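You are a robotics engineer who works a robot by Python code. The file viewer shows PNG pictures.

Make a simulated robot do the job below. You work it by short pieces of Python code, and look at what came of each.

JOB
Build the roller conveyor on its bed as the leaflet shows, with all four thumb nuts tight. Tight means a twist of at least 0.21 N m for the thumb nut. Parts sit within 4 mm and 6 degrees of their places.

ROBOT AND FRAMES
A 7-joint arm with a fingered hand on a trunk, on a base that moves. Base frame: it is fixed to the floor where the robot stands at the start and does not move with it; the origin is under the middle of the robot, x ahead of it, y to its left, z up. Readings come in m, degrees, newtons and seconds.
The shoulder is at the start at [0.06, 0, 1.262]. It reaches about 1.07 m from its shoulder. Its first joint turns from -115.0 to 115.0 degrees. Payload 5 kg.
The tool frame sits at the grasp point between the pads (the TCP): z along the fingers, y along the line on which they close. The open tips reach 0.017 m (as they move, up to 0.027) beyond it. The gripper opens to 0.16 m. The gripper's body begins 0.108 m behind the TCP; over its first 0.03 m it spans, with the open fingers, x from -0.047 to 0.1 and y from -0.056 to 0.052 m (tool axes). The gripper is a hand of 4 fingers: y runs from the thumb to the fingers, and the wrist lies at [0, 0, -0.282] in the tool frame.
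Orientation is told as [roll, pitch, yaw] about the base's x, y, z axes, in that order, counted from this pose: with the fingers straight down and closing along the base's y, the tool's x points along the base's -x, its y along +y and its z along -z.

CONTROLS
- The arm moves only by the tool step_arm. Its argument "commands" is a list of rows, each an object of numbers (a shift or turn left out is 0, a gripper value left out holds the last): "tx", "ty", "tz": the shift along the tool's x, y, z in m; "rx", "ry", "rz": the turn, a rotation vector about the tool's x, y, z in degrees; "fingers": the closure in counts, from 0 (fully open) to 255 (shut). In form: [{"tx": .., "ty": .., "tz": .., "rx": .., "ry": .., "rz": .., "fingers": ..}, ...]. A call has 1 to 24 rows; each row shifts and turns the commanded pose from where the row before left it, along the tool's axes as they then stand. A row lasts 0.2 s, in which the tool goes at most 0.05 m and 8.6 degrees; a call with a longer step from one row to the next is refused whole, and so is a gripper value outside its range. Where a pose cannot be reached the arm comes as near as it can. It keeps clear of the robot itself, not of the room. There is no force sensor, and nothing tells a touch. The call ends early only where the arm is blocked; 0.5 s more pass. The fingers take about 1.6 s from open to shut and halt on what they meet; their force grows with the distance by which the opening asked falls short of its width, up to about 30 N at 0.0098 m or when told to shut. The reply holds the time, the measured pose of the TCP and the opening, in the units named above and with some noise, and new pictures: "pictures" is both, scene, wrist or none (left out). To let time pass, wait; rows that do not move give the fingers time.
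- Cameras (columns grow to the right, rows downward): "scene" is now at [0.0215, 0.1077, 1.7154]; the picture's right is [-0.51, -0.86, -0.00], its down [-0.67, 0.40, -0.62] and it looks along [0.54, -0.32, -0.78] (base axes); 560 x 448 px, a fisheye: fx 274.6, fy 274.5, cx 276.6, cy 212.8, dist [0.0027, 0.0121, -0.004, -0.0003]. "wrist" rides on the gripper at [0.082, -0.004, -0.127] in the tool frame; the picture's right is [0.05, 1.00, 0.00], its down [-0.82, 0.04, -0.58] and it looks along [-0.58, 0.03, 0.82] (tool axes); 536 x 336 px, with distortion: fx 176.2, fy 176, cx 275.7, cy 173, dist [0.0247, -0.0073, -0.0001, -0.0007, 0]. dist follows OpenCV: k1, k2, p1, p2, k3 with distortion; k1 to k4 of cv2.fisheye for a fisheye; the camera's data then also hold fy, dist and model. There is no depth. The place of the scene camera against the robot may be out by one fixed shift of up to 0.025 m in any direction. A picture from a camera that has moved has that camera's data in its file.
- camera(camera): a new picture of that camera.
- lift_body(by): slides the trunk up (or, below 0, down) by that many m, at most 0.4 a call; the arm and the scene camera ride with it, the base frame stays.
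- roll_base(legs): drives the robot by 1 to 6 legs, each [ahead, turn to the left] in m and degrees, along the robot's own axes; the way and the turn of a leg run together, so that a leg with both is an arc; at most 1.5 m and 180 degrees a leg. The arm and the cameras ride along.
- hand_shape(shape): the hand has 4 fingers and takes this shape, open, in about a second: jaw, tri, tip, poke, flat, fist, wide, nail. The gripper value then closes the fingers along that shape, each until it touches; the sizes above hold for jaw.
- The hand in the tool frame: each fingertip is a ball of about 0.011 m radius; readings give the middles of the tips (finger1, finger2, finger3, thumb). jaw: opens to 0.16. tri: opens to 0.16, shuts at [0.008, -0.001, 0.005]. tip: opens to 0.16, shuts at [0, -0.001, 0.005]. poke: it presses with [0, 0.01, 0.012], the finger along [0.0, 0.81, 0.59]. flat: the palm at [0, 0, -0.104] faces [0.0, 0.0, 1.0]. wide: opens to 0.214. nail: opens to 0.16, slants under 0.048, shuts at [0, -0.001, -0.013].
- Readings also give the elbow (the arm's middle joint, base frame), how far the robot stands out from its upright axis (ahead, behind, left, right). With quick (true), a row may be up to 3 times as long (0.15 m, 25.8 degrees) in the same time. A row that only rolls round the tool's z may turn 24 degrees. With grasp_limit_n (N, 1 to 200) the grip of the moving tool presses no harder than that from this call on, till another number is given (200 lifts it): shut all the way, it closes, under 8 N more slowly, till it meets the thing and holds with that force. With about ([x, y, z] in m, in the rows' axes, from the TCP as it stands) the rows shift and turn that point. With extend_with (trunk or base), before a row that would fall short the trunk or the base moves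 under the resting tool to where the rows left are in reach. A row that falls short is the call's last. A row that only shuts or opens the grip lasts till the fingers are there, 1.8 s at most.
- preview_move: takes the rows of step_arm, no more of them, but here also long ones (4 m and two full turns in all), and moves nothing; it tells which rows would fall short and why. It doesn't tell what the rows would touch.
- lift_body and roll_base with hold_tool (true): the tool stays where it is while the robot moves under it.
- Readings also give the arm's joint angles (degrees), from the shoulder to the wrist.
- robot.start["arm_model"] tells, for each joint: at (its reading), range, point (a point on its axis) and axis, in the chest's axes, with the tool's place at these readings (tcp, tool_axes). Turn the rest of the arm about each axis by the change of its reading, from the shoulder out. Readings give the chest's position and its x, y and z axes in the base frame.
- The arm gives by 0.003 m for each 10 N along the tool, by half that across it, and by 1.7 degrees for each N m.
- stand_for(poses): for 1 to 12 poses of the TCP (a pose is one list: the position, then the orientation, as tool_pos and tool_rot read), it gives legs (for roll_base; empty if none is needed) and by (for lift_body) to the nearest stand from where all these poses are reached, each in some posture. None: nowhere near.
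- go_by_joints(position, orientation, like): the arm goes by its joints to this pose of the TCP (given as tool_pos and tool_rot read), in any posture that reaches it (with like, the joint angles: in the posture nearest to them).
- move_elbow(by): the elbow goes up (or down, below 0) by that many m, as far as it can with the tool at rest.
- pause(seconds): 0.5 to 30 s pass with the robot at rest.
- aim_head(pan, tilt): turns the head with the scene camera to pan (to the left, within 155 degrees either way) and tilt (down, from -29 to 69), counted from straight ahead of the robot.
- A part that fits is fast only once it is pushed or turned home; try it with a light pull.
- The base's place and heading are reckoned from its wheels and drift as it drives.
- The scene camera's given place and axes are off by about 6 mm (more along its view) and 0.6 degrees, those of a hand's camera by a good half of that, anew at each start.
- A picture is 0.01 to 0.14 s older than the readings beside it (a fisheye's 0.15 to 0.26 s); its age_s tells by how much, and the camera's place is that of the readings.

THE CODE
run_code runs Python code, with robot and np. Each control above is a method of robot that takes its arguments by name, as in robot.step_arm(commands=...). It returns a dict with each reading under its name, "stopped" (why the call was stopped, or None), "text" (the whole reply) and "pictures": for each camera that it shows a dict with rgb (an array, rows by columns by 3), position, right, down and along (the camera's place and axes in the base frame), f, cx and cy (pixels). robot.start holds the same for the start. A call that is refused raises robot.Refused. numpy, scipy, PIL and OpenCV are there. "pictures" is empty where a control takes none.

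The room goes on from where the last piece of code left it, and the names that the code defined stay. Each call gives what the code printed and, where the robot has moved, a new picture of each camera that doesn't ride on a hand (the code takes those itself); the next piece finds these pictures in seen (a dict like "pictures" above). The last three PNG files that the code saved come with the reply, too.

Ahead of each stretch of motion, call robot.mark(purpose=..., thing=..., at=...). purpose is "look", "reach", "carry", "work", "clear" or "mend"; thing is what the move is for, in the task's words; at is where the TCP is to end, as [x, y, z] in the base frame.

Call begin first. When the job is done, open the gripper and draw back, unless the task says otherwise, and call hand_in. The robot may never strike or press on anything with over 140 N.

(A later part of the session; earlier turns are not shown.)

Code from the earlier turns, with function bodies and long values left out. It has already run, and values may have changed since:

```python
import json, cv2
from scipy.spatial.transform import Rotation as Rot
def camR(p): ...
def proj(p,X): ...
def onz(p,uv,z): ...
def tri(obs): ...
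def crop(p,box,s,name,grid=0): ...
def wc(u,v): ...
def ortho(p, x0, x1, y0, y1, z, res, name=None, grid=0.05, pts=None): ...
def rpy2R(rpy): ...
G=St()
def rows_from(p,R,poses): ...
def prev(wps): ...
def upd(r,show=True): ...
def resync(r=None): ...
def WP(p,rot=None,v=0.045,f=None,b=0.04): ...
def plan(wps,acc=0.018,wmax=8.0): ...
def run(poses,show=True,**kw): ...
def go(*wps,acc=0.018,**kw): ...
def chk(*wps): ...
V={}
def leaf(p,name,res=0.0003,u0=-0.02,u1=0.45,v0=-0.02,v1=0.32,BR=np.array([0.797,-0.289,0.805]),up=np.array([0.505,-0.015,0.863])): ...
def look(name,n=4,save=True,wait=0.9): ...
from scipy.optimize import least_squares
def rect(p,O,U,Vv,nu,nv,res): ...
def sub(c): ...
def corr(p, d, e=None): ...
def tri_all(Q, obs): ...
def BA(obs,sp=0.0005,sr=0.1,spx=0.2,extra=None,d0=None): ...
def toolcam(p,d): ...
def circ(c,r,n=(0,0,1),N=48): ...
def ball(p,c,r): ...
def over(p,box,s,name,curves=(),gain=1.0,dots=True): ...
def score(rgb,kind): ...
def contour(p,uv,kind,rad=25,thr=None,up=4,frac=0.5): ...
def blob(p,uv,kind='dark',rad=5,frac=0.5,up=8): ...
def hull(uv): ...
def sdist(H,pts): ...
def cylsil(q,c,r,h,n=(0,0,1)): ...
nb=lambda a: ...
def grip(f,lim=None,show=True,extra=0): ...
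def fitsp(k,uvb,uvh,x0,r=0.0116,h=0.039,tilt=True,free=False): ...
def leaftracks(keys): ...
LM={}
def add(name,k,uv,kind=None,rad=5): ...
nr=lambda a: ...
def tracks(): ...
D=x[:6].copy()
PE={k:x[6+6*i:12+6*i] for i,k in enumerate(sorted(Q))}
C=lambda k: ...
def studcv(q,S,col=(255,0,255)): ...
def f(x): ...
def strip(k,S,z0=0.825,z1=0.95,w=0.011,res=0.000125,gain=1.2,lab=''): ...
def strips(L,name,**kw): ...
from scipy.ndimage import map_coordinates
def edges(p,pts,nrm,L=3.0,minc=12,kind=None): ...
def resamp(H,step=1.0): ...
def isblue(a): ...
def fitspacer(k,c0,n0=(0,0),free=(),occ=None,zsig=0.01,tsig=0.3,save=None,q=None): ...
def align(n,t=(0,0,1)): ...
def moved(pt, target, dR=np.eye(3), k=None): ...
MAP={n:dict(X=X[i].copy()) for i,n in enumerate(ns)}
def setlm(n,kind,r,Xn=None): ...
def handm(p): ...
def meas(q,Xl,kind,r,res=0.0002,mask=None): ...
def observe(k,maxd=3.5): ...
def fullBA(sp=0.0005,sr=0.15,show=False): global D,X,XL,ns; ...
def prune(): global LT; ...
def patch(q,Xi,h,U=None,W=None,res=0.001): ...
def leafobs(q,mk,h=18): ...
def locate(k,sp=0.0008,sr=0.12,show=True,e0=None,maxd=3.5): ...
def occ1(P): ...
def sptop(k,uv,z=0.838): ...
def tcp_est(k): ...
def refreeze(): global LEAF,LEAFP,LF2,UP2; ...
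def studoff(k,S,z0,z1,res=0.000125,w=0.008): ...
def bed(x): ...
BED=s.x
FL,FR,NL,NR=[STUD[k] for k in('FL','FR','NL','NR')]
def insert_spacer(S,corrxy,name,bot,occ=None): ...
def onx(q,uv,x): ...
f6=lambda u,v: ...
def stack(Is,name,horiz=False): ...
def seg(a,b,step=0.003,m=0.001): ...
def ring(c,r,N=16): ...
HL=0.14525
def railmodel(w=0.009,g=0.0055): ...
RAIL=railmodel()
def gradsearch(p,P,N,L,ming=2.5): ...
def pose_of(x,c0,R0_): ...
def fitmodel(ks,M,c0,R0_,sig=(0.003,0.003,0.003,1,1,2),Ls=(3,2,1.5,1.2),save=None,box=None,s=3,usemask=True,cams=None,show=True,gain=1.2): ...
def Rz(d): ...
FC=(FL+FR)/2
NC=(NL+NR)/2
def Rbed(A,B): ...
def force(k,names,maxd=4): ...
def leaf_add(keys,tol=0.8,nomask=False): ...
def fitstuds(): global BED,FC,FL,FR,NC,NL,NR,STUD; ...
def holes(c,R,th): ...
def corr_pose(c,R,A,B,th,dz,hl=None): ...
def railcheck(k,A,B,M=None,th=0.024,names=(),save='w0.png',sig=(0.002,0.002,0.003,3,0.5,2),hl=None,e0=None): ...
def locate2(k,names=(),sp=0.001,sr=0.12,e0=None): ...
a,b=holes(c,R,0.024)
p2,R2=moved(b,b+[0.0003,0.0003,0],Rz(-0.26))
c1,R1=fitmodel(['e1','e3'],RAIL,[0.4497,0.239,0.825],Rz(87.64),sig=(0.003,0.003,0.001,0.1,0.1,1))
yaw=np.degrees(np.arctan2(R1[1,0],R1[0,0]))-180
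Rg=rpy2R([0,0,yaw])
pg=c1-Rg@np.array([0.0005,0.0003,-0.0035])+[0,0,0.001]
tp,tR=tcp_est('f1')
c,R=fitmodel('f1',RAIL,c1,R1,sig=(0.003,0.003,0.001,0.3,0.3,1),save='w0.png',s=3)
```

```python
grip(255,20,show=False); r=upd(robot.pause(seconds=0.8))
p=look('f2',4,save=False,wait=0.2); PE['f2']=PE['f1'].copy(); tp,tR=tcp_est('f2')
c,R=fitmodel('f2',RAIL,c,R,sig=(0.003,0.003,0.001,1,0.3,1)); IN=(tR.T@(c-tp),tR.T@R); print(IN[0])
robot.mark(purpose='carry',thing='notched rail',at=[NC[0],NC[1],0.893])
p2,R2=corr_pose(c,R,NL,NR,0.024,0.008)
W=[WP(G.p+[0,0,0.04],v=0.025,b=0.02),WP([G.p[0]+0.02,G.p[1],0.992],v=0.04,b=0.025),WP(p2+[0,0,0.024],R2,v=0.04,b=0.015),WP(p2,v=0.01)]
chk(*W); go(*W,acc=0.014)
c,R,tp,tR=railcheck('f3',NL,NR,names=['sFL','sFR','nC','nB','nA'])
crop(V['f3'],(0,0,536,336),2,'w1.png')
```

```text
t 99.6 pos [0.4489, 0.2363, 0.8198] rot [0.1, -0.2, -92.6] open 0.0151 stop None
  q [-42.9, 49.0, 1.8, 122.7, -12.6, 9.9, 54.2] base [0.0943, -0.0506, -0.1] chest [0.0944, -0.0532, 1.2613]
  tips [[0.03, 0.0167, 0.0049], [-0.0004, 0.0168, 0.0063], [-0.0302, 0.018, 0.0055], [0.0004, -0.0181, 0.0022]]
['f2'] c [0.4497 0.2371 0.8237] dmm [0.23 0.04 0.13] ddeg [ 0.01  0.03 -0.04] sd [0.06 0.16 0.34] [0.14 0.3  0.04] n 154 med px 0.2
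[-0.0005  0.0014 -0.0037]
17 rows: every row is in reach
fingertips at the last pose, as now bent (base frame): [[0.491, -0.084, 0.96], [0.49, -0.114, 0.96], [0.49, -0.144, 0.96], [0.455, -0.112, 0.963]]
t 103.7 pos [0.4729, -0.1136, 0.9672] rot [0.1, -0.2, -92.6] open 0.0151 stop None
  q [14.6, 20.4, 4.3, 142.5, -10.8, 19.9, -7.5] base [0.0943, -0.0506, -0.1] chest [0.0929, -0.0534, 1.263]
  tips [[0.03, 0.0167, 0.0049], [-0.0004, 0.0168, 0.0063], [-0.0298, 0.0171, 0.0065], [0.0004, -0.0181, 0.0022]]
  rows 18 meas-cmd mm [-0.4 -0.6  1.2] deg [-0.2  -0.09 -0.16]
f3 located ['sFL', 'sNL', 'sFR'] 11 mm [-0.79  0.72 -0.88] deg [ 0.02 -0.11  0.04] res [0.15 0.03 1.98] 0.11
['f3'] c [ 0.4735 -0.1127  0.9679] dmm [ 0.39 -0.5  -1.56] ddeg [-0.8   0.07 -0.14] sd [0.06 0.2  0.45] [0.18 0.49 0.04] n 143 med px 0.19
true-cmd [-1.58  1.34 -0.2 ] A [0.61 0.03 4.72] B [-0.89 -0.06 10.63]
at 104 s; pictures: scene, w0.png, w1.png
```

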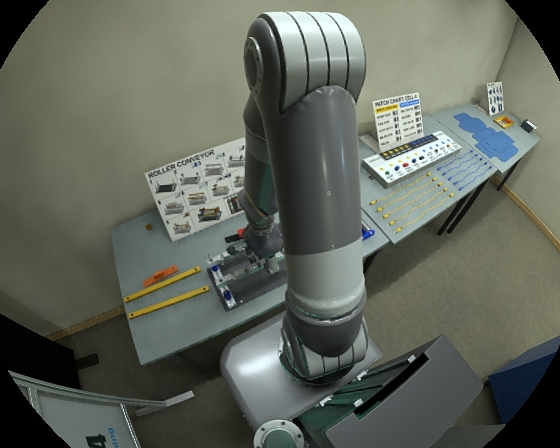

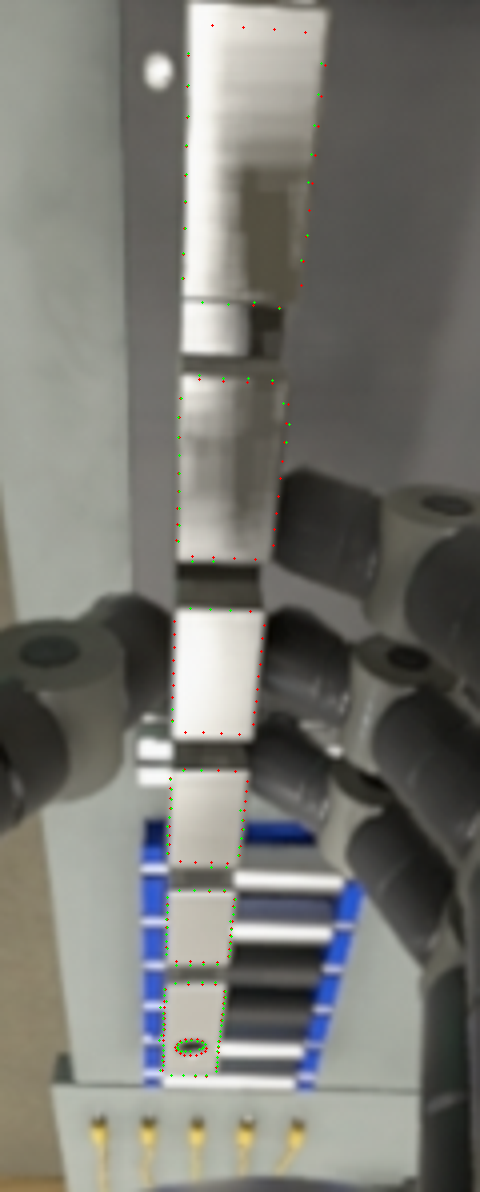

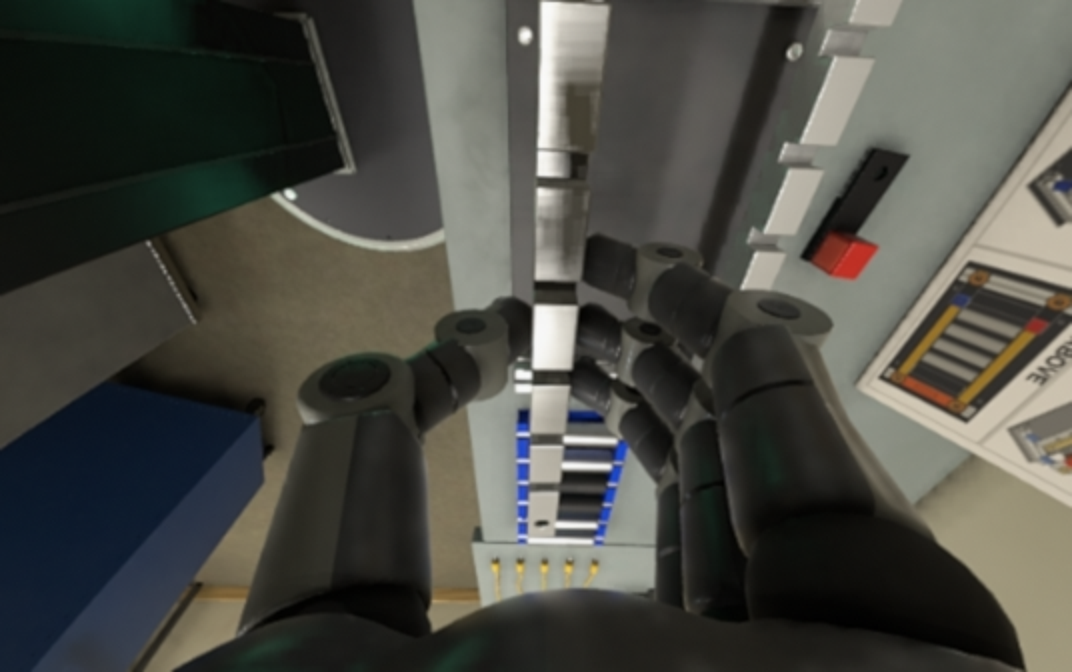

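```python
def railprof(k):
    q=toolcam(V[k],D); xs=np.arange(0.105,-0.175,-0.00025); out=[]
    for y in np.linspace(-0.004,0.005,7):
        uv=proj(q,np.c_[xs,np.full(len(xs),y),np.full(len(xs),-0.0035)]); out.append(map_coordinates(V[k]['rgb'].astype(np.float32).mean(-1),[uv[:,1],uv[:,0]],order=3,mode='nearest'))
    g=abs(np.gradient(np.mean(out,0))); r=[]
    for e in(0.0995,0.0685,0.0575,0.0265,0.0155,-0.0155,-0.0265,-0.0575,-0.0685,-0.0995,-0.1105,-0.163):
        m=abs(xs-e)<0.003; r.append((xs[m][g[m].argmax()]-e)*1e3)
    return np.round(r,2)
for k in('e2','e3','e4','e5','e6','e8','f1','f2','f3'): print(k,railprof(k))
# bed plate outline
e1_=np.array([np.cos(BED[2]),np.sin(BED[2]),0]);e2_=np.array([-e1_[1],e1_[0],0]); BC=np.array([BED[0],BED[1],0.8035]); RB=np.c_[e1_,e2_,[0,0,1]]
for k in('c4','c10','d4','d7','a6','a14','b4','e4','f3'):
    q=C(k); out=[]
    for nm,a,b in[('near',(-0.095,-0.11,0),(-0.095,0.11,0)),('far',(0.095,-0.11,0),(0.095,0.11,0))]:
        M=seg(a,b,0.004); X3=BC+M[:,:3]@RB.T; P=proj(q,X3); T=proj(q,X3+1e-4*e2_)-P; T/=np.linalg.norm(T,axis=1)[:,None]; N=np.c_[T[:,1],-T[:,0]]
        ii=np.where((P[:,0]>5)&(P[:,0]<530)&(P[:,1]>5)&(P[:,1]<330))[0]; ii=ii[handm(V[k])[P[ii,1].astype(int),P[ii,0].astype(int)]==0]
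        if len(ii)<8: continue
        E,ok,g=gradsearch(q,P[ii],N[ii],2.5,8)
        if ok.sum()<8: continue
        B_=(onz(q,E[ok],0.8035)-BC)@RB; pf=np.polyfit(B_[:,1],B_[:,0],1); out.append((nm,int(ok.sum()),round(np.median(B_[:,0])*1e3,2),round(np.degrees(pf[0]),2),round(np.std(B_[:,0]-np.polyval(pf,B_[:,1]))*1e3,2)))
    print(k,out)
```

```text
e2 [-0.25  0.25  0.5  -0.25  0.5  -0.75  0.75 -1.    1.25 -1.75  2.5   0.25]
e3 [-0.    0.5   0.75 -0.    0.75 -0.75  1.   -0.75  1.25 -1.5   1.25 -2.  ]
e4 [ 1.    0.75  1.   -0.    0.75 -0.75  1.25 -0.75  1.25 -1.25  1.5   1.5 ]
e5 [ 1.    0.5   0.25 -0.75  0.5  -0.75  1.25 -0.25  2.75  0.75  3.    1.75]
e6 [ 1.    0.75  0.5  -0.25  0.5  -0.75  1.   -1.    1.25 -1.25  1.75  1.75]
e8 [ 0.25  0.25  0.25 -0.5   0.5  -1.    0.25 -1.5  -0.5  -2.5  -0.5  -2.75]
f1 [-0.25 -0.25  3.   -0.5   0.25 -0.75 -0.   -1.    0.75 -1.75  1.25  0.5 ]
f2 [ 1.   -0.5   2.5  -1.   -0.25 -1.75 -0.5  -2.25 -0.5  -2.5  -0.25 -0.5 ]
f3 [ 0.75  0.25 -0.   -1.   -0.   -1.75 -0.   -2.25 -0.5  -2.5  -0.5  -2.75]
c4 [('near', 55, np.float64(-95.78), np.float64(-0.07), np.float64(0.24)), ('far', 20, np.float64(94.03), np.float64(0.74), np.float64(1.74))]
c10 [('near', 49, np.float64(-95.77), np.float64(-0.05), np.float64(0.09)), ('far', 25, np.float64(93.83), np.float64(-0.16), np.float64(0.41))]
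d4 [('near', 55, np.float64(-95.18), np.float64(-0.07), np.float64(0.24)), ('far', 12, np.float64(94.31), np.float64(-0.31), np.float64(0.22))]
d7 [('near', 55, np.float64(-95.51), np.float64(-0.1), np.float64(0.16)), ('far', 31, np.float64(93.4), np.float64(0.17), np.float64(0.57))]
a6 [('far', 55, np.float64(95.0), np.float64(0.0), np.float64(0.27))]
a14 [('far', 48, np.float64(94.49), np.float64(0.03), np.float64(0.16))]
b4 [('far', 41, np.float64(94.54), np.float64(-0.03), np.float64(0.25))]
e4 [('near', 55, np.float64(-94.48), np.float64(0.15), np.float64(0.13)), ('far', 28, np.float64(95.17), np.float64(0.17), np.float64(0.23))]
f3 [('near', 44, np.float64(-95.16), np.float64(0.11), np.float64(0.27))]
at 104 s; pictures: none, as the robot has not moved
```

```python
BC=np.array([BED[0],BED[1],0.8032]); RBp=Rz(-0.0+0.04)@RB
PLATE=np.concatenate([seg((-0.095,-0.11,0),(-0.095,0.11,0),0.004),seg((0.0948,-0.11,0),(0.0948,0.11,0),0.004)])
PLX=BC+PLATE[:,:3]@RBp.T; PLT=PLATE[:,3:]@RBp.T
OCC=[]   # extra occluders: (centre,R,halfsizes)
def boxmask(q,m,c,R,h):
    cs=np.array([[a,b,d] for a in(-1,1) for b in(-1,1) for d in(-1,1)])*h; 
    pts=np.concatenate([np.linspace(cs[i],cs[j],12) for i in range(8) for j in range(i) if (cs[i]!=cs[j]).sum()==1])@R.T+c
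    cc=(pts-q['position'])@camR(q); pts=pts[(cc[:,2]>0.02)&(np.hypot(cc[:,0],cc[:,1])<2.1*cc[:,2])]
    if len(pts)>3: cv2.fillConvexPoly(m,np.round(hull(np.clip(proj(q,pts),-2000,2000))).astype(np.int32),255)
def locate2(k,names=(),sp=0.001,sr=0.12,e0=None,held=None,show=True):
    PE[k]=np.zeros(6) if e0 is None else np.array(e0,float); e00=PE[k].copy(); got=observe(k,3.5); q=C(k); mk=handm(V[k]); om=np.zeros_like(mk)
    for o in OCC: boxmask(q,om,*o)
    if held is not None: boxmask(q,om,*held)
    om=cv2.dilate(om,np.ones((5,5),np.uint8)); mk|=om
    for n in names:
        if n in got: continue
        L=MAP[n]; uv=proj(q,L['X'])[0]; m=meas(q,L['X'],L['kind'],L['r'])
        if m is None and L['kind']=='light' and 6<uv[0]<530 and 6<uv[1]<330: m=(blob(V[k],uv,'light',6 if uv[1]<60 else 4)[0],)
        if m is not None and np.linalg.norm(m[0]-uv)<1.7: LM.setdefault(n,{})[k]=m[0]; got.append(n)
    got=[n for n in got if om[int(LM[n][k][1]),int(LM[n][k][0])]==0]
    lo=leafobs(q,mk)
    Xs=np.array([MAP[n]['X'] for n in got]+[a for a,b in lo]).reshape(-1,3); U=np.array([LM[n][k] for n in got]+[b for a,b in lo]).reshape(-1,2)
    w=np.r_[[0.12 if MAP[n]['kind']!='gold' else 0.25 for n in got],[0.13*max(1,np.sqrt(len(lo)/3))]*len(lo)][:,None]
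    X3=PLX.copy(); loc=(q['position']-BC)@RBp
    if loc[0]<-0.095: X3[PLATE[:,0]<0,2]-=0.003
    P=proj(q,X3); T=proj(q,X3+1e-4*PLT)-P; T/=np.linalg.norm(T,axis=1)[:,None]; N=np.c_[T[:,1],-T[:,0]]
    ii=np.where((P[:,0]>5)&(P[:,0]<530)&(P[:,1]>5)&(P[:,1]<330)&(((X3-q['position'])@camR(q))[:,2]>0.05))[0]; ii=ii[mk[P[ii,1].astype(int),P[ii,0].astype(int)]==0]
    if len(ii): E,ok,g=gradsearch(q,P[ii],N[ii],2.0,7); E=E[ok];ii=ii[ok]
    else: E=np.zeros((0,2))
    def f(e):
        qq=corr(V[k],D,e); r=((proj(qq,Xs)-U)/w).ravel() if len(Xs) else np.zeros(0); r=r/np.sqrt(np.sqrt(1+(r/2)**2))
        r2=((proj(qq,X3[ii])-E)*N[ii]).sum(1)/0.15 if len(ii) else np.zeros(0); r2=r2/np.sqrt(np.sqrt(1+(r2/1.5)**2))*0.45
        return np.r_[r,r2,(e-e00)[:3]/sp,(e-e00)[3:]/np.radians(sr)]
    s=least_squares(f,e00,x_scale=0.001); PE[k]=s.x; r=proj(C(k),Xs)-U if len(Xs) else np.zeros((1,2))
    if show: print(k,'located',got,len(lo),'edges',len(ii),'mm',np.round(s.x[:3]*1e3,2),'deg',np.round(np.degrees(s.x[3:]),2),'res',np.round(np.linalg.norm(r,axis=1)[:len(got)],2),round(float(np.median(np.linalg.norm(r,axis=1))),2))
def railview(k,A,B,M=None,th=0.024,names=(),save='w0.png',sig=(0.002,0.002,0.003,3,0.5,2),hl=None,e0=None,hw=(0.163,0.009)):
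    hl=hl or HL; M=RAIL if M is None else M
    PE[k]=np.zeros(6) if e0 is None else e0; tp,tR=tcp_est(k); Rr=tR@IN[1]
    locate2(k,names,e0=e0,held=(tp+tR@IN[0]-Rr[:,2]*th/2,Rr,np.array([hw[0],hw[1],th/2]))); tp,tR=tcp_est(k)
    c,R=fitmodel(k,M,tp+tR@IN[0],tR@IN[1],sig=sig,save=save,s=4)
    a,b=c+R@np.array([hl,0,-th]),c+R@np.array([-hl,0,-th]); print('true-cmd',np.round((tp-V[k]['cp'])*1e3,2),'A',np.round((a-A)*1e3,2),'B',np.round((b-B)*1e3,2))
    return c,R,tp,tR
def railcheck(k,A,B,**kw):
    look(k,4,save=False,wait=0.3); return railview(k,A,B,**kw)
for k in('e5','e6'): railview(k,FL,FR,names=['sNL','sNR','nC'],save=None)
OCC.append((np.r_[FC[:2],0.8855],Rbed(FL,FR),np.array([0.163,0.009,0.012])))
LM['sFR'].pop('f3',None)
c,R,tp,tR=railview('f3',NL,NR,names=['sFL','sNL'],sig=(0.002,0.0005,0.0003,0.1,0.3,2))
```

```text
e5 located ['sNL', 'sNR', 'nC'] 15 edges 81 mm [-0.78 -0.41 -0.57] deg [-0.   -0.02  0.07] res [0.34 0.25 0.25] 0.2
['e5'] c [ 0.5944 -0.119   0.9572] dmm [-0.86  0.68 -1.52] ddeg [ 0.56  0.1  -0.04] sd [0.06 0.17 0.45] [0.18 0.49 0.04] n 140 med px 0.22
true-cmd [-1.44 -0.22  0.76] A [-1.68 -0.24 -0.56] B [-0.83 -0.45 -5.34]
e6 located ['sNL', 'sNR', 'nC'] 15 edges 81 mm [ 0.25 -0.2   0.38] deg [ 0.06 -0.07  0.07] res [0.49 0.47 0.25] 0.23
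['e6'] c [ 0.5952 -0.1193  0.9511] dmm [-0.86 -0.11 -2.36] ddeg [-0.35  0.11  0.1 ] sd [0.06 0.17 0.39] [0.16 0.49 0.04] n 140 med px 0.19
true-cmd [-1.66 -0.01 -0.57] A [ 0.01 -0.97 -9.08] B [-0.99 -1.15 -9.15]
f3 located ['sFL', 'sNL'] 11 edges 44 mm [-0.65  0.75 -0.79] deg [ 0.   -0.09  0.04] res [0.16 0.02] 0.12
['f3'] c [ 0.4737 -0.1121  0.9697] dmm [0.48 0.02 0.15] ddeg [-0.07  0.03 -0.18] sd [0.06 0.18 0.22] [0.08 0.3  0.04] n 144 med px 0.26
true-cmd [-1.49  1.35 -0.09] A [0.88 0.87 8.35] B [-0.81  0.74 10.63]
at 104 s; pictures: w0.png
```

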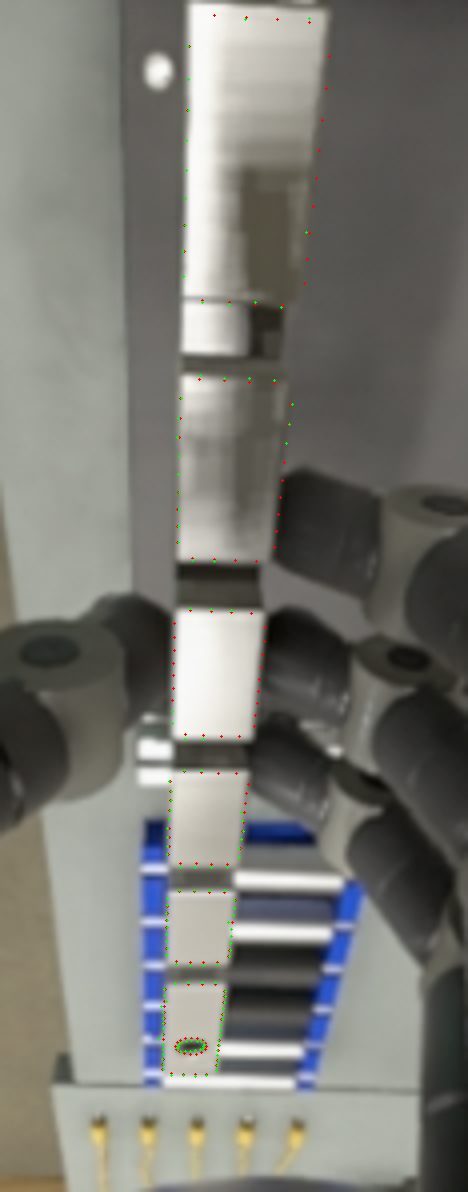

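```python
IN=(tR.T@(c-tp),tR.T@R)
p2,R2=corr_pose(c,R,NL,NR,0.024,0.004)
p2=p2+[0,0.0002,0]
go(WP(p2,R2,v=0.004,b=0),WP(p2-[0,0,0.009],v=0.003))
c,R,tp,tR=railcheck('f4',NL,NR,names=['sFL','sNL'],sig=(0.002,0.001,0.001,2,0.3,2)); print(railprof('f3'),railprof('f4'),sep='\n')
```

```text
t 105.0 pos [0.4726, -0.1142, 0.9536] rot [0.0, 0.0, -92.2] open 0.0149 stop None
  q [14.8, 22.9, 4.1, 142.4, -10.5, 17.2, -7.2] base [0.0943, -0.0506, -0.1] chest [0.0931, -0.0538, 1.2631]
  tips [[0.03, 0.0167, 0.0049], [-0.0004, 0.0168, 0.0063], [-0.0293, 0.0183, 0.0057], [0.0004, -0.0181, 0.0022]]
  rows 5 meas-cmd mm [-0.7 -0.6  2.1] deg [ 0.   0.  -0.1]
f4 located ['sFL', 'sNL'] 10 edges 42 mm [-1.05 -0.19 -0.45] deg [-0.02 -0.1   0.07] res [0.21 0.08] 0.11
['f4'] c [ 0.4728 -0.1147  0.9532] dmm [-0.31 -1.14 -2.04] ddeg [-0.71  0.03  0.21] sd [0.06 0.19 0.41] [0.17 0.3  0.04] n 129 med px 0.2
true-cmd [-2.01  0.52 -0.05] A [-1.55 -1.84 -9.23] B [-0.01 -2.08 -4.76]
[ 0.75  0.25 -0.   -1.   -0.   -1.75 -0.   -2.25 -0.5  -2.5  -0.5  -2.75]
[ 0.75 -0.75  3.   -2.   -1.   -1.75 -0.   -0.25  2.75  2.25  2.75 -2.75]
at 105 s; pictures: scene, w0.png
```

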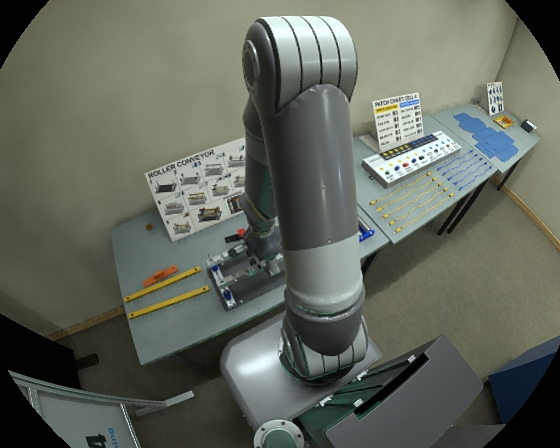

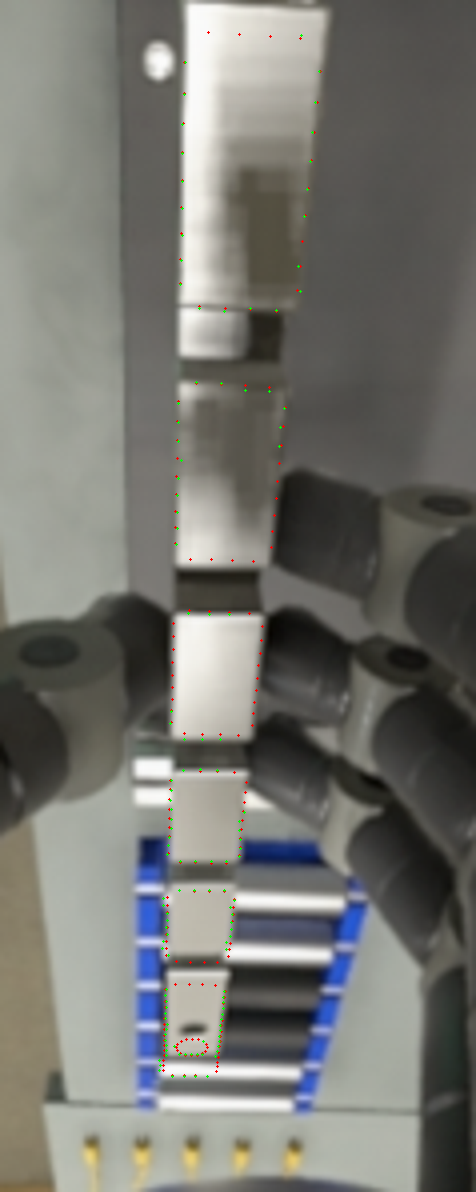

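```python
def Rx(d): return Rot.from_euler('x',d,degrees=True).as_matrix()
def Ry(d): return Rot.from_euler('y',d,degrees=True).as_matrix()
c,R=fitmodel('f4',RAIL,tp+tR@IN[0]+[0,-0.0005,0],Rx(2.0)@tR@IN[1],sig=(0.002,0.001,0.001,2,0.3,2),save='w0.png',s=4)
a,b=holes(c,R,0.024); print((a-NL)*1e3,(b-NR)*1e3)
```

```text
['f4'] c [ 0.4731 -0.1138  0.9555] dmm [-0.02  0.28  0.23] ddeg [0.42 0.02 0.23] sd [0.06 0.12 0.3 ] [0.14 0.3  0.04] n 146 med px 0.19
[-1.3133  0.304   0.9945] [  0.333    0.2451 -10.394 ]
at 105 s; pictures: w0.png
```

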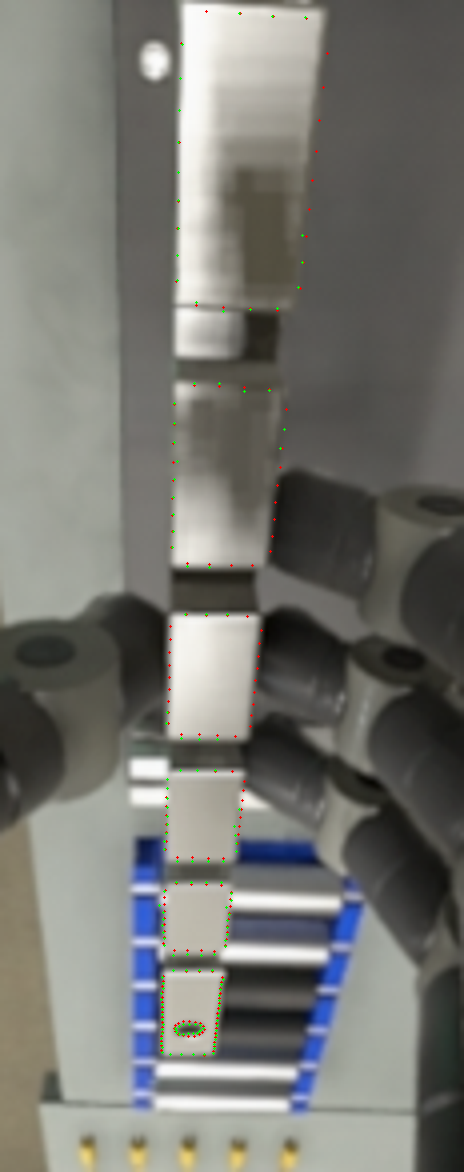

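```python
p2,R2=moved(b,b,Rz(-0.22))
go(WP(p2,R2,v=0.002,b=0),WP(p2-[0,0,0.003],v=0.003))
p=look('f5',4,save=False,wait=0.3); print(railprof('f5'))
def multifit(k,A,B,pitches=(-2,0,2),th=0.024,M=None,names=(),hl=None,hw=(0.163,0.009),save='w0.png',axis=Rx):
    hl=hl or HL; M=RAIL if M is None else M
    PE[k]=np.zeros(6); tp,tR=tcp_est(k); Rr=tR@IN[1]
    locate2(k,names,held=(tp+tR@IN[0]-Rr[:,2]*th/2,Rr,np.array([hw[0],hw[1],th/2]))); tp,tR=tcp_est(k); best=None; q=C(k); mk=handm(V[k])
    for pt in pitches:
        c,R=fitmodel(k,M,tp+tR@IN[0],axis(pt)@tR@IN[1],sig=(0.002,0.001,0.001,1.5,0.3,2) if axis is Rx else (0.001,0.002,0.001,0.3,1.5,2),show=False)
        X3=c+M[:,:3]@R.T; P=proj(q,X3); T=proj(q,X3+1e-4*M[:,3:]@R.T)-P; T/=np.linalg.norm(T,axis=1)[:,None]; N=np.c_[T[:,1],-T[:,0]]
        ii=np.where((P[:,0]>3)&(P[:,0]<532)&(P[:,1]>3)&(P[:,1]<332))[0]; ii=ii[mk[P[ii,1].astype(int),P[ii,0].astype(int)]==0]
        E,ok,g=gradsearch(q,P[ii],N[ii],0.7); sc_=np.sqrt(g[ok]).sum()
        if best is None or sc_>best[0]: best=(sc_,c,R)
        print('  try',pt,round(sc_),np.round(np.degrees(np.arcsin(R[2,0])),2))
    _,c,R=best; c,R=fitmodel(k,M,c,R,sig=(0.002,0.001,0.001,1,0.3,2) if axis is Rx else (0.001,0.002,0.001,0.3,1,2),Ls=(1.2,),save=save,s=4,show=False)
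    a,b=c+R@np.array([hl,0,-th]),c+R@np.array([-hl,0,-th]); print('true-cmd',np.round((tp-V[k]['cp'])*1e3,2),'A',np.round((a-A)*1e3,2),'B',np.round((b-B)*1e3,2))
    return c,R,tp,tR
c,R,tp,tR=multifit('f5',NL,NR,pitches=(0,1.5,3,4.5),names=['sFL','sNL'])
```

```text
t 105.7 pos [0.4734, -0.1146, 0.9504] rot [-0.1, 0.1, -92.2] open 0.0149 stop None
  q [14.8, 23.4, 4.1, 142.2, -10.5, 16.9, -7.1] base [0.0943, -0.0506, -0.1] chest [0.093, -0.0539, 1.2631]
  tips [[0.03, 0.0167, 0.0049], [-0.0004, 0.0168, 0.0063], [-0.0293, 0.0183, 0.0057], [0.0004, -0.0181, 0.0022]]
  rows 2 meas-cmd mm [-0.4 -1.   1.9] deg [0.1  0.1  0.12]
[ 0.5  -1.25  2.75 -2.5  -1.25 -2.   -0.    0.5   3.   -2.75  3.    3.  ]
f5 located ['sFL', 'sNL'] 9 edges 42 mm [-1.13  0.37 -0.89] deg [-0.09 -0.09  0.  ] res [0.26 0.24] 0.15
  try 0 757 0.48
  try 1.5 726 0.85
  try 3 887 3.06
  try 4.5 897 3.29
true-cmd [-1.97  0.27  0.6 ] A [-0.86  0.46  1.93] B [  0.75   0.65 -14.52]
at 106 s; pictures: scene, w0.png
```

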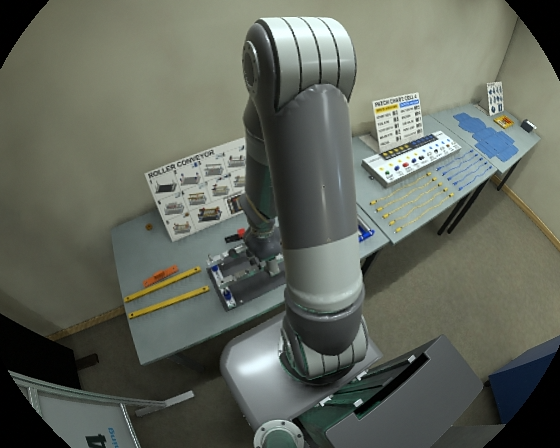

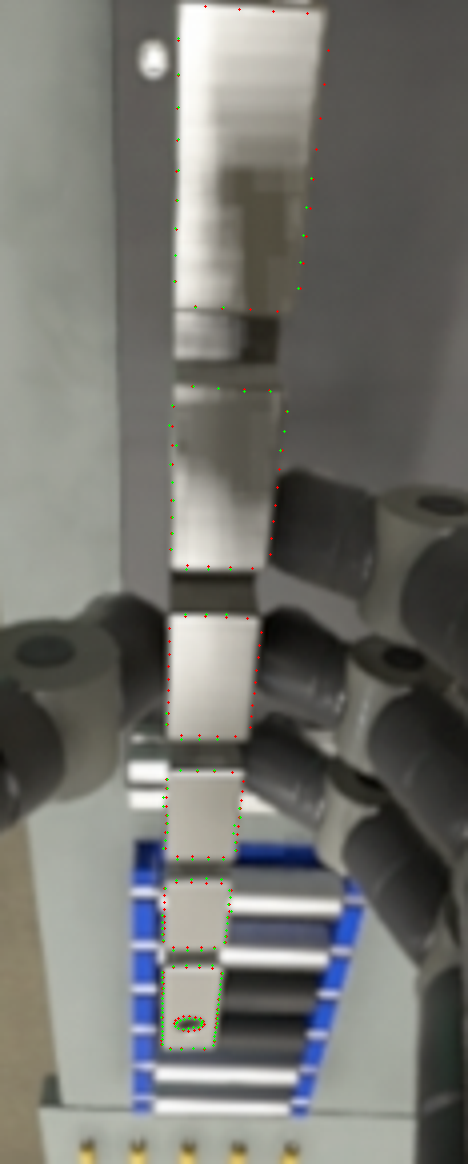

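```python
a,b=holes(c,R,0.024)
p2,R2=moved(b,b+[-0.0002,-0.0003,0],Rz(-0.36))
go(WP(p2,R2,v=0.002))
p=look('f6',4,save=False,wait=0.3)
c,R,tp,tR=multifit('f6',NL,NR,pitches=(0,1.5,3,4.5),names=['sFL','sNL'])
```

```text
t 106.2 pos [0.4734, -0.1146, 0.9504] rot [-0.1, 0.4, -92.8] open 0.0149 stop None
  q [15.3, 23.4, 4.4, 142.1, -10.1, 17.0, -7.2] base [0.0943, -0.0506, -0.1] chest [0.0928, -0.0539, 1.263]
  tips [[0.0303, 0.0167, 0.005], [-0.0004, 0.0168, 0.0063], [-0.0293, 0.0183, 0.0057], [0.0004, -0.0181, 0.0022]]
  rows 1 meas-cmd mm [-1.1 -0.6  1.9] deg [ 0.4   0.08 -0.12]
f6 located ['sFL', 'sNL'] 10 edges 42 mm [-1.08 -0.08 -0.85] deg [-0.12 -0.14  0.02] res [0.22 0.16] 0.13
  try 0 765 0.41
  try 1.5 902 2.95
  try 3 919 3.0
  try 4.5 903 3.05
true-cmd [-2.54  0.5   0.75] A [-0.89 -0.02  0.69] B [  0.89   0.09 -14.61]
at 106 s; pictures: scene, w0.png
```

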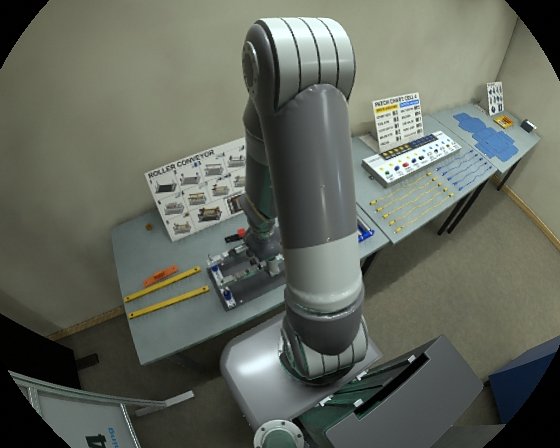

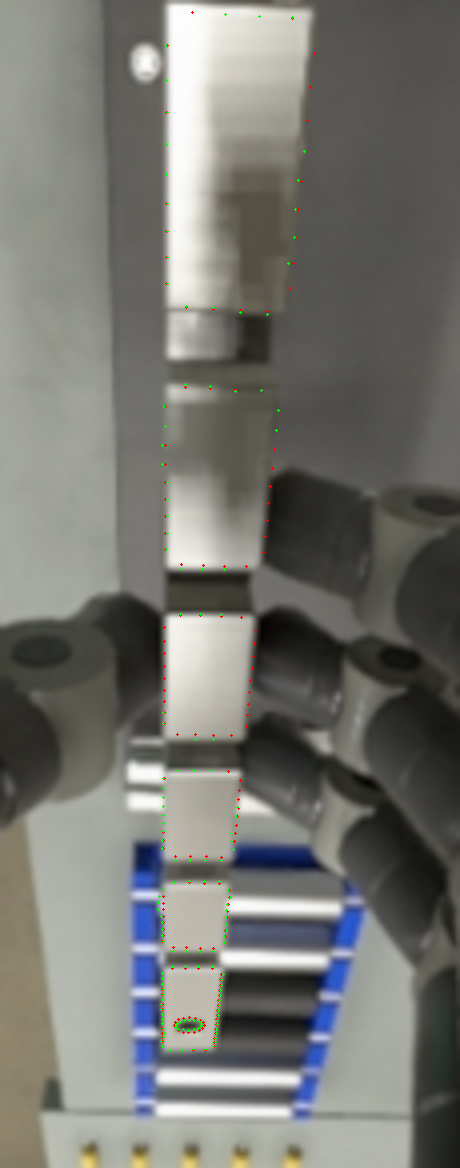

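```python
run([(G.p+[0.0005,0,0.001*i],G.R) for i in(1,2,2.5)])
p=look('f7',4,save=False,wait=0.3)
c,R,tp,tR=multifit('f7',NL,NR,pitches=(0,1.5,3,4.5),names=['sFL','sNL'])
```

```text
t 106.9 pos [0.4737, -0.1142, 0.95] rot [0.0, 0.1, -92.7] open 0.0149 stop None
  q [14.9, 23.4, 4.1, 142.0, -10.2, 17.1, -6.9] base [0.0943, -0.0506, -0.1] chest [0.0931, -0.0536, 1.263]
  tips [[0.0305, 0.0171, 0.0065], [-0.0004, 0.0168, 0.0063], [-0.0293, 0.0183, 0.0057], [0.0004, -0.0181, 0.0022]]
  rows 3 meas-cmd mm [-1.3 -0.2 -1. ] deg [ 0.1  -0.   -0.02]
f7 located ['sFL', 'sNL'] 9 edges 42 mm [-1.49  0.09 -0.12] deg [-0.05 -0.14 -0.04] res [0.17 0.27] 0.16
  try 0 826 0.59
  try 1.5 899 1.89
  try 3 903 1.85
  try 4.5 757 3.41
true-cmd [-2.07  1.06 -1.75] A [ 1.35 -0.1  -2.78] B [  0.82  -0.15 -11.93]
at 107 s; pictures: scene, w0.png
```

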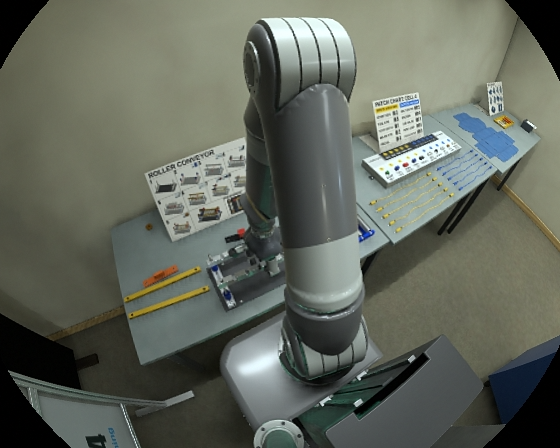

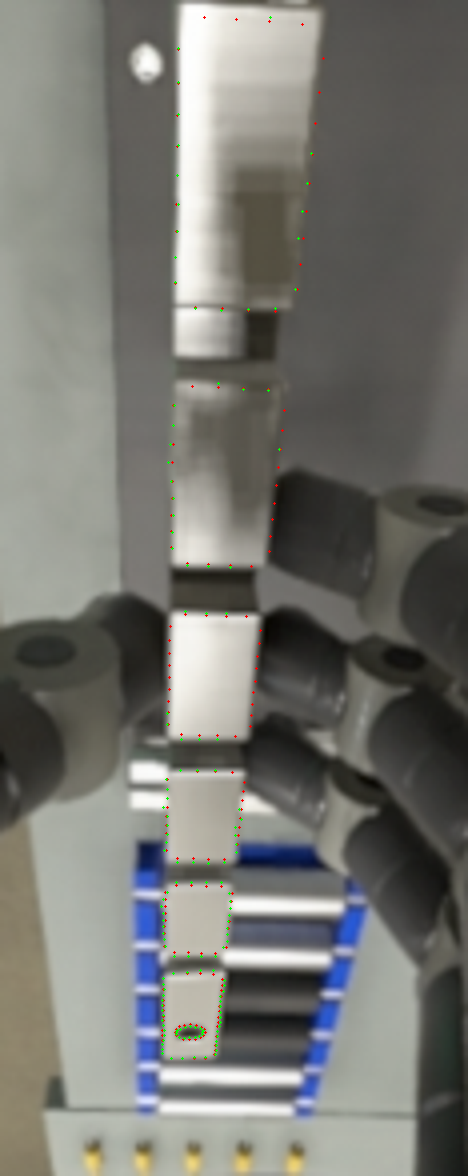

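```python
IN=(tR.T@(c-tp),tR.T@R); a,b=holes(c,R,0.024)
p2,R2=moved(b,b+[-0.0006,0,-0.004],Rz(0.1)@Rx(-1.7))
go(WP(p2,R2,v=0.004))
p=look('f8',4,save=False,wait=0.3)
c,R,tp,tR=multifit('f8',NL,NR,pitches=(-1.5,0,1.5,3),names=['sFL','sNL'])
a,b=holes(c,R,0.024)
if a[2]<NL[2]-0.008 and b[2]<NR[2]-0.008:
    IN=(tR.T@(c-tp),tR.T@R)
    go(WP(G.p+[0,0,0.8735+0.024-c[2]],v=0.012))
    p=look('f9',4,save=True,wait=0.3)
    c,R,tp,tR=multifit('f9',NL,NR,pitches=(-1.5,0,1.5),names=['sFL','sNL'])
```

```text
t 108.0 pos [0.4742, -0.1137, 0.9431] rot [0.2, -1.9, -92.6] open 0.0149 stop None
  q [9.0, 24.5, -0.2, 142.4, -12.0, 14.8, -2.3] base [0.0943, -0.0506, -0.1] chest [0.0931, -0.0536, 1.263]
  tips [[0.0305, 0.0171, 0.0065], [-0.0004, 0.0168, 0.0063], [-0.0293, 0.0183, 0.0057], [0.0004, -0.0181, 0.0022]]
  rows 3 meas-cmd mm [ 0.  -0.5  0.4] deg [-0.21 -0.11 -0.01]
f8 located ['sFL', 'sNL'] 10 edges 43 mm [-0.86  0.39 -1.21] deg [ 0.02 -0.06  0.03] res [0.17 0.02] 0.14
  try -1.5 824 -1.27
  try 0 864 -0.38
  try 1.5 892 0.01
  try 3 749 1.38
true-cmd [-1.21  0.4  -0.7 ] A [  1.79  -0.2  -13.65] B [  0.63  -0.37 -13.89]
t 109.3 pos [0.4733, -0.1144, 0.8944] rot [0.3, -1.9, -92.6] open 0.0149 stop None
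  q [7.0, 33.5, -2.1, 141.0, -10.2, 5.8, 1.1] base [0.0943, -0.0506, -0.1] chest [0.0931, -0.0536, 1.2631]
  tips [[0.0305, 0.0171, 0.0065], [-0.0004, 0.0168, 0.0063], [-0.0302, 0.0169, 0.006], [0.0004, -0.0181, 0.0022]]
  rows 5 meas-cmd mm [-0.9 -1.2  0.6] deg [-0.21 -0.21 -0.01]
f9 located ['sFL', 'sNR'] 2 edges 69 mm [ 1.   -0.32  0.23] deg [0.01 0.04 0.02] res [0.76 0.04] 0.11
  try -1.5 825 -0.48
  try 0 824 -0.58
  try 1.5 812 -0.35
true-cmd [-1.2   0.52  0.76] A [  1.72  -0.61 -63.75] B [  0.29  -0.75 -61.05]
at 109 s; pictures: scene, w_f9.png, w0.png
```

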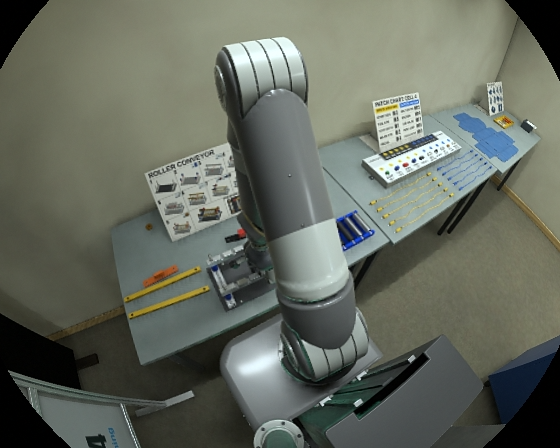

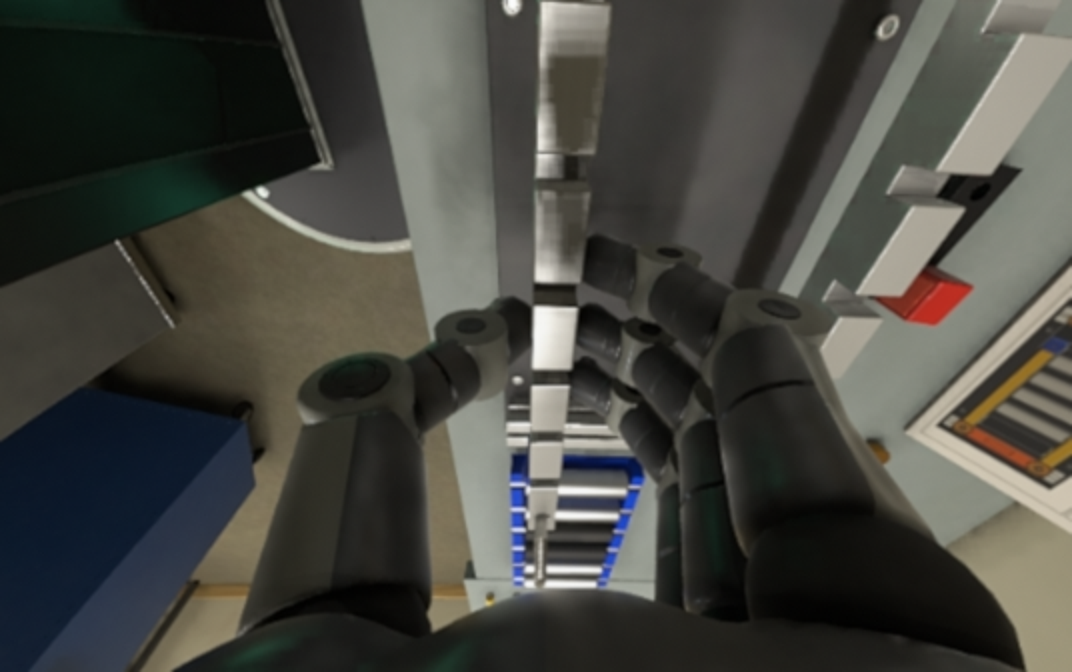

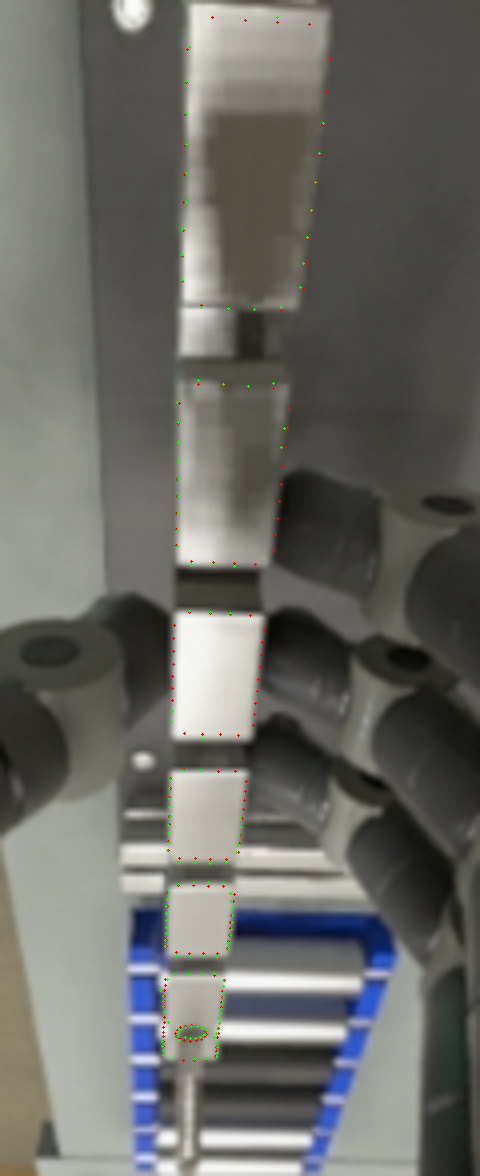

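```python
t=toolcam(V['f1'],D)
def sh(q,dx): q=dict(q); q['position']=q['position']+np.array([dx,0,0]); return q
h=[blob(V['e1'],wc(*uv),'dark',rad=9)[0] for uv in[(700,255),(675,331)]]; print(h)
print('finger hub',tri([(t,wc(701,255.5)),(sh(t,0.03),wc(678,331.5))]),V['f1']['tips'])
print('finger hub2',onx(t,[wc(813,315)],0.0435))
over(V['f1'],(190,100,440,230),5,'w0.png',gain=1.8)
for k in('b1','d4','d6','d7'): locate2(k,show=False)
stack([ortho(C(k),0.415,0.585,-0.62,-0.31,0.8215,0.00028,grid=0.02) for k in('d4','d7')],'o0.png')
over(V['d7'],(0,75,230,215),6,'w1.png',gain=1.3)
```

```text
[array([349.1619, 127.0165]), array([337.0239, 165.2498])]
finger hub (array([ 0.0411,  0.0484, -0.0124]), [0.00012083873975007222, 0.00012083873975007254]) [[ 0.0299  0.0292  0.0061]
 [-0.0005  0.029   0.0065]
 [-0.0299  0.0292  0.0056]
 [-0.0002 -0.0316  0.0039]]
finger hub2 [[ 0.0435  0.0588 -0.0545]]
at 109 s; pictures: w0.png, o0.png, w1.png
```

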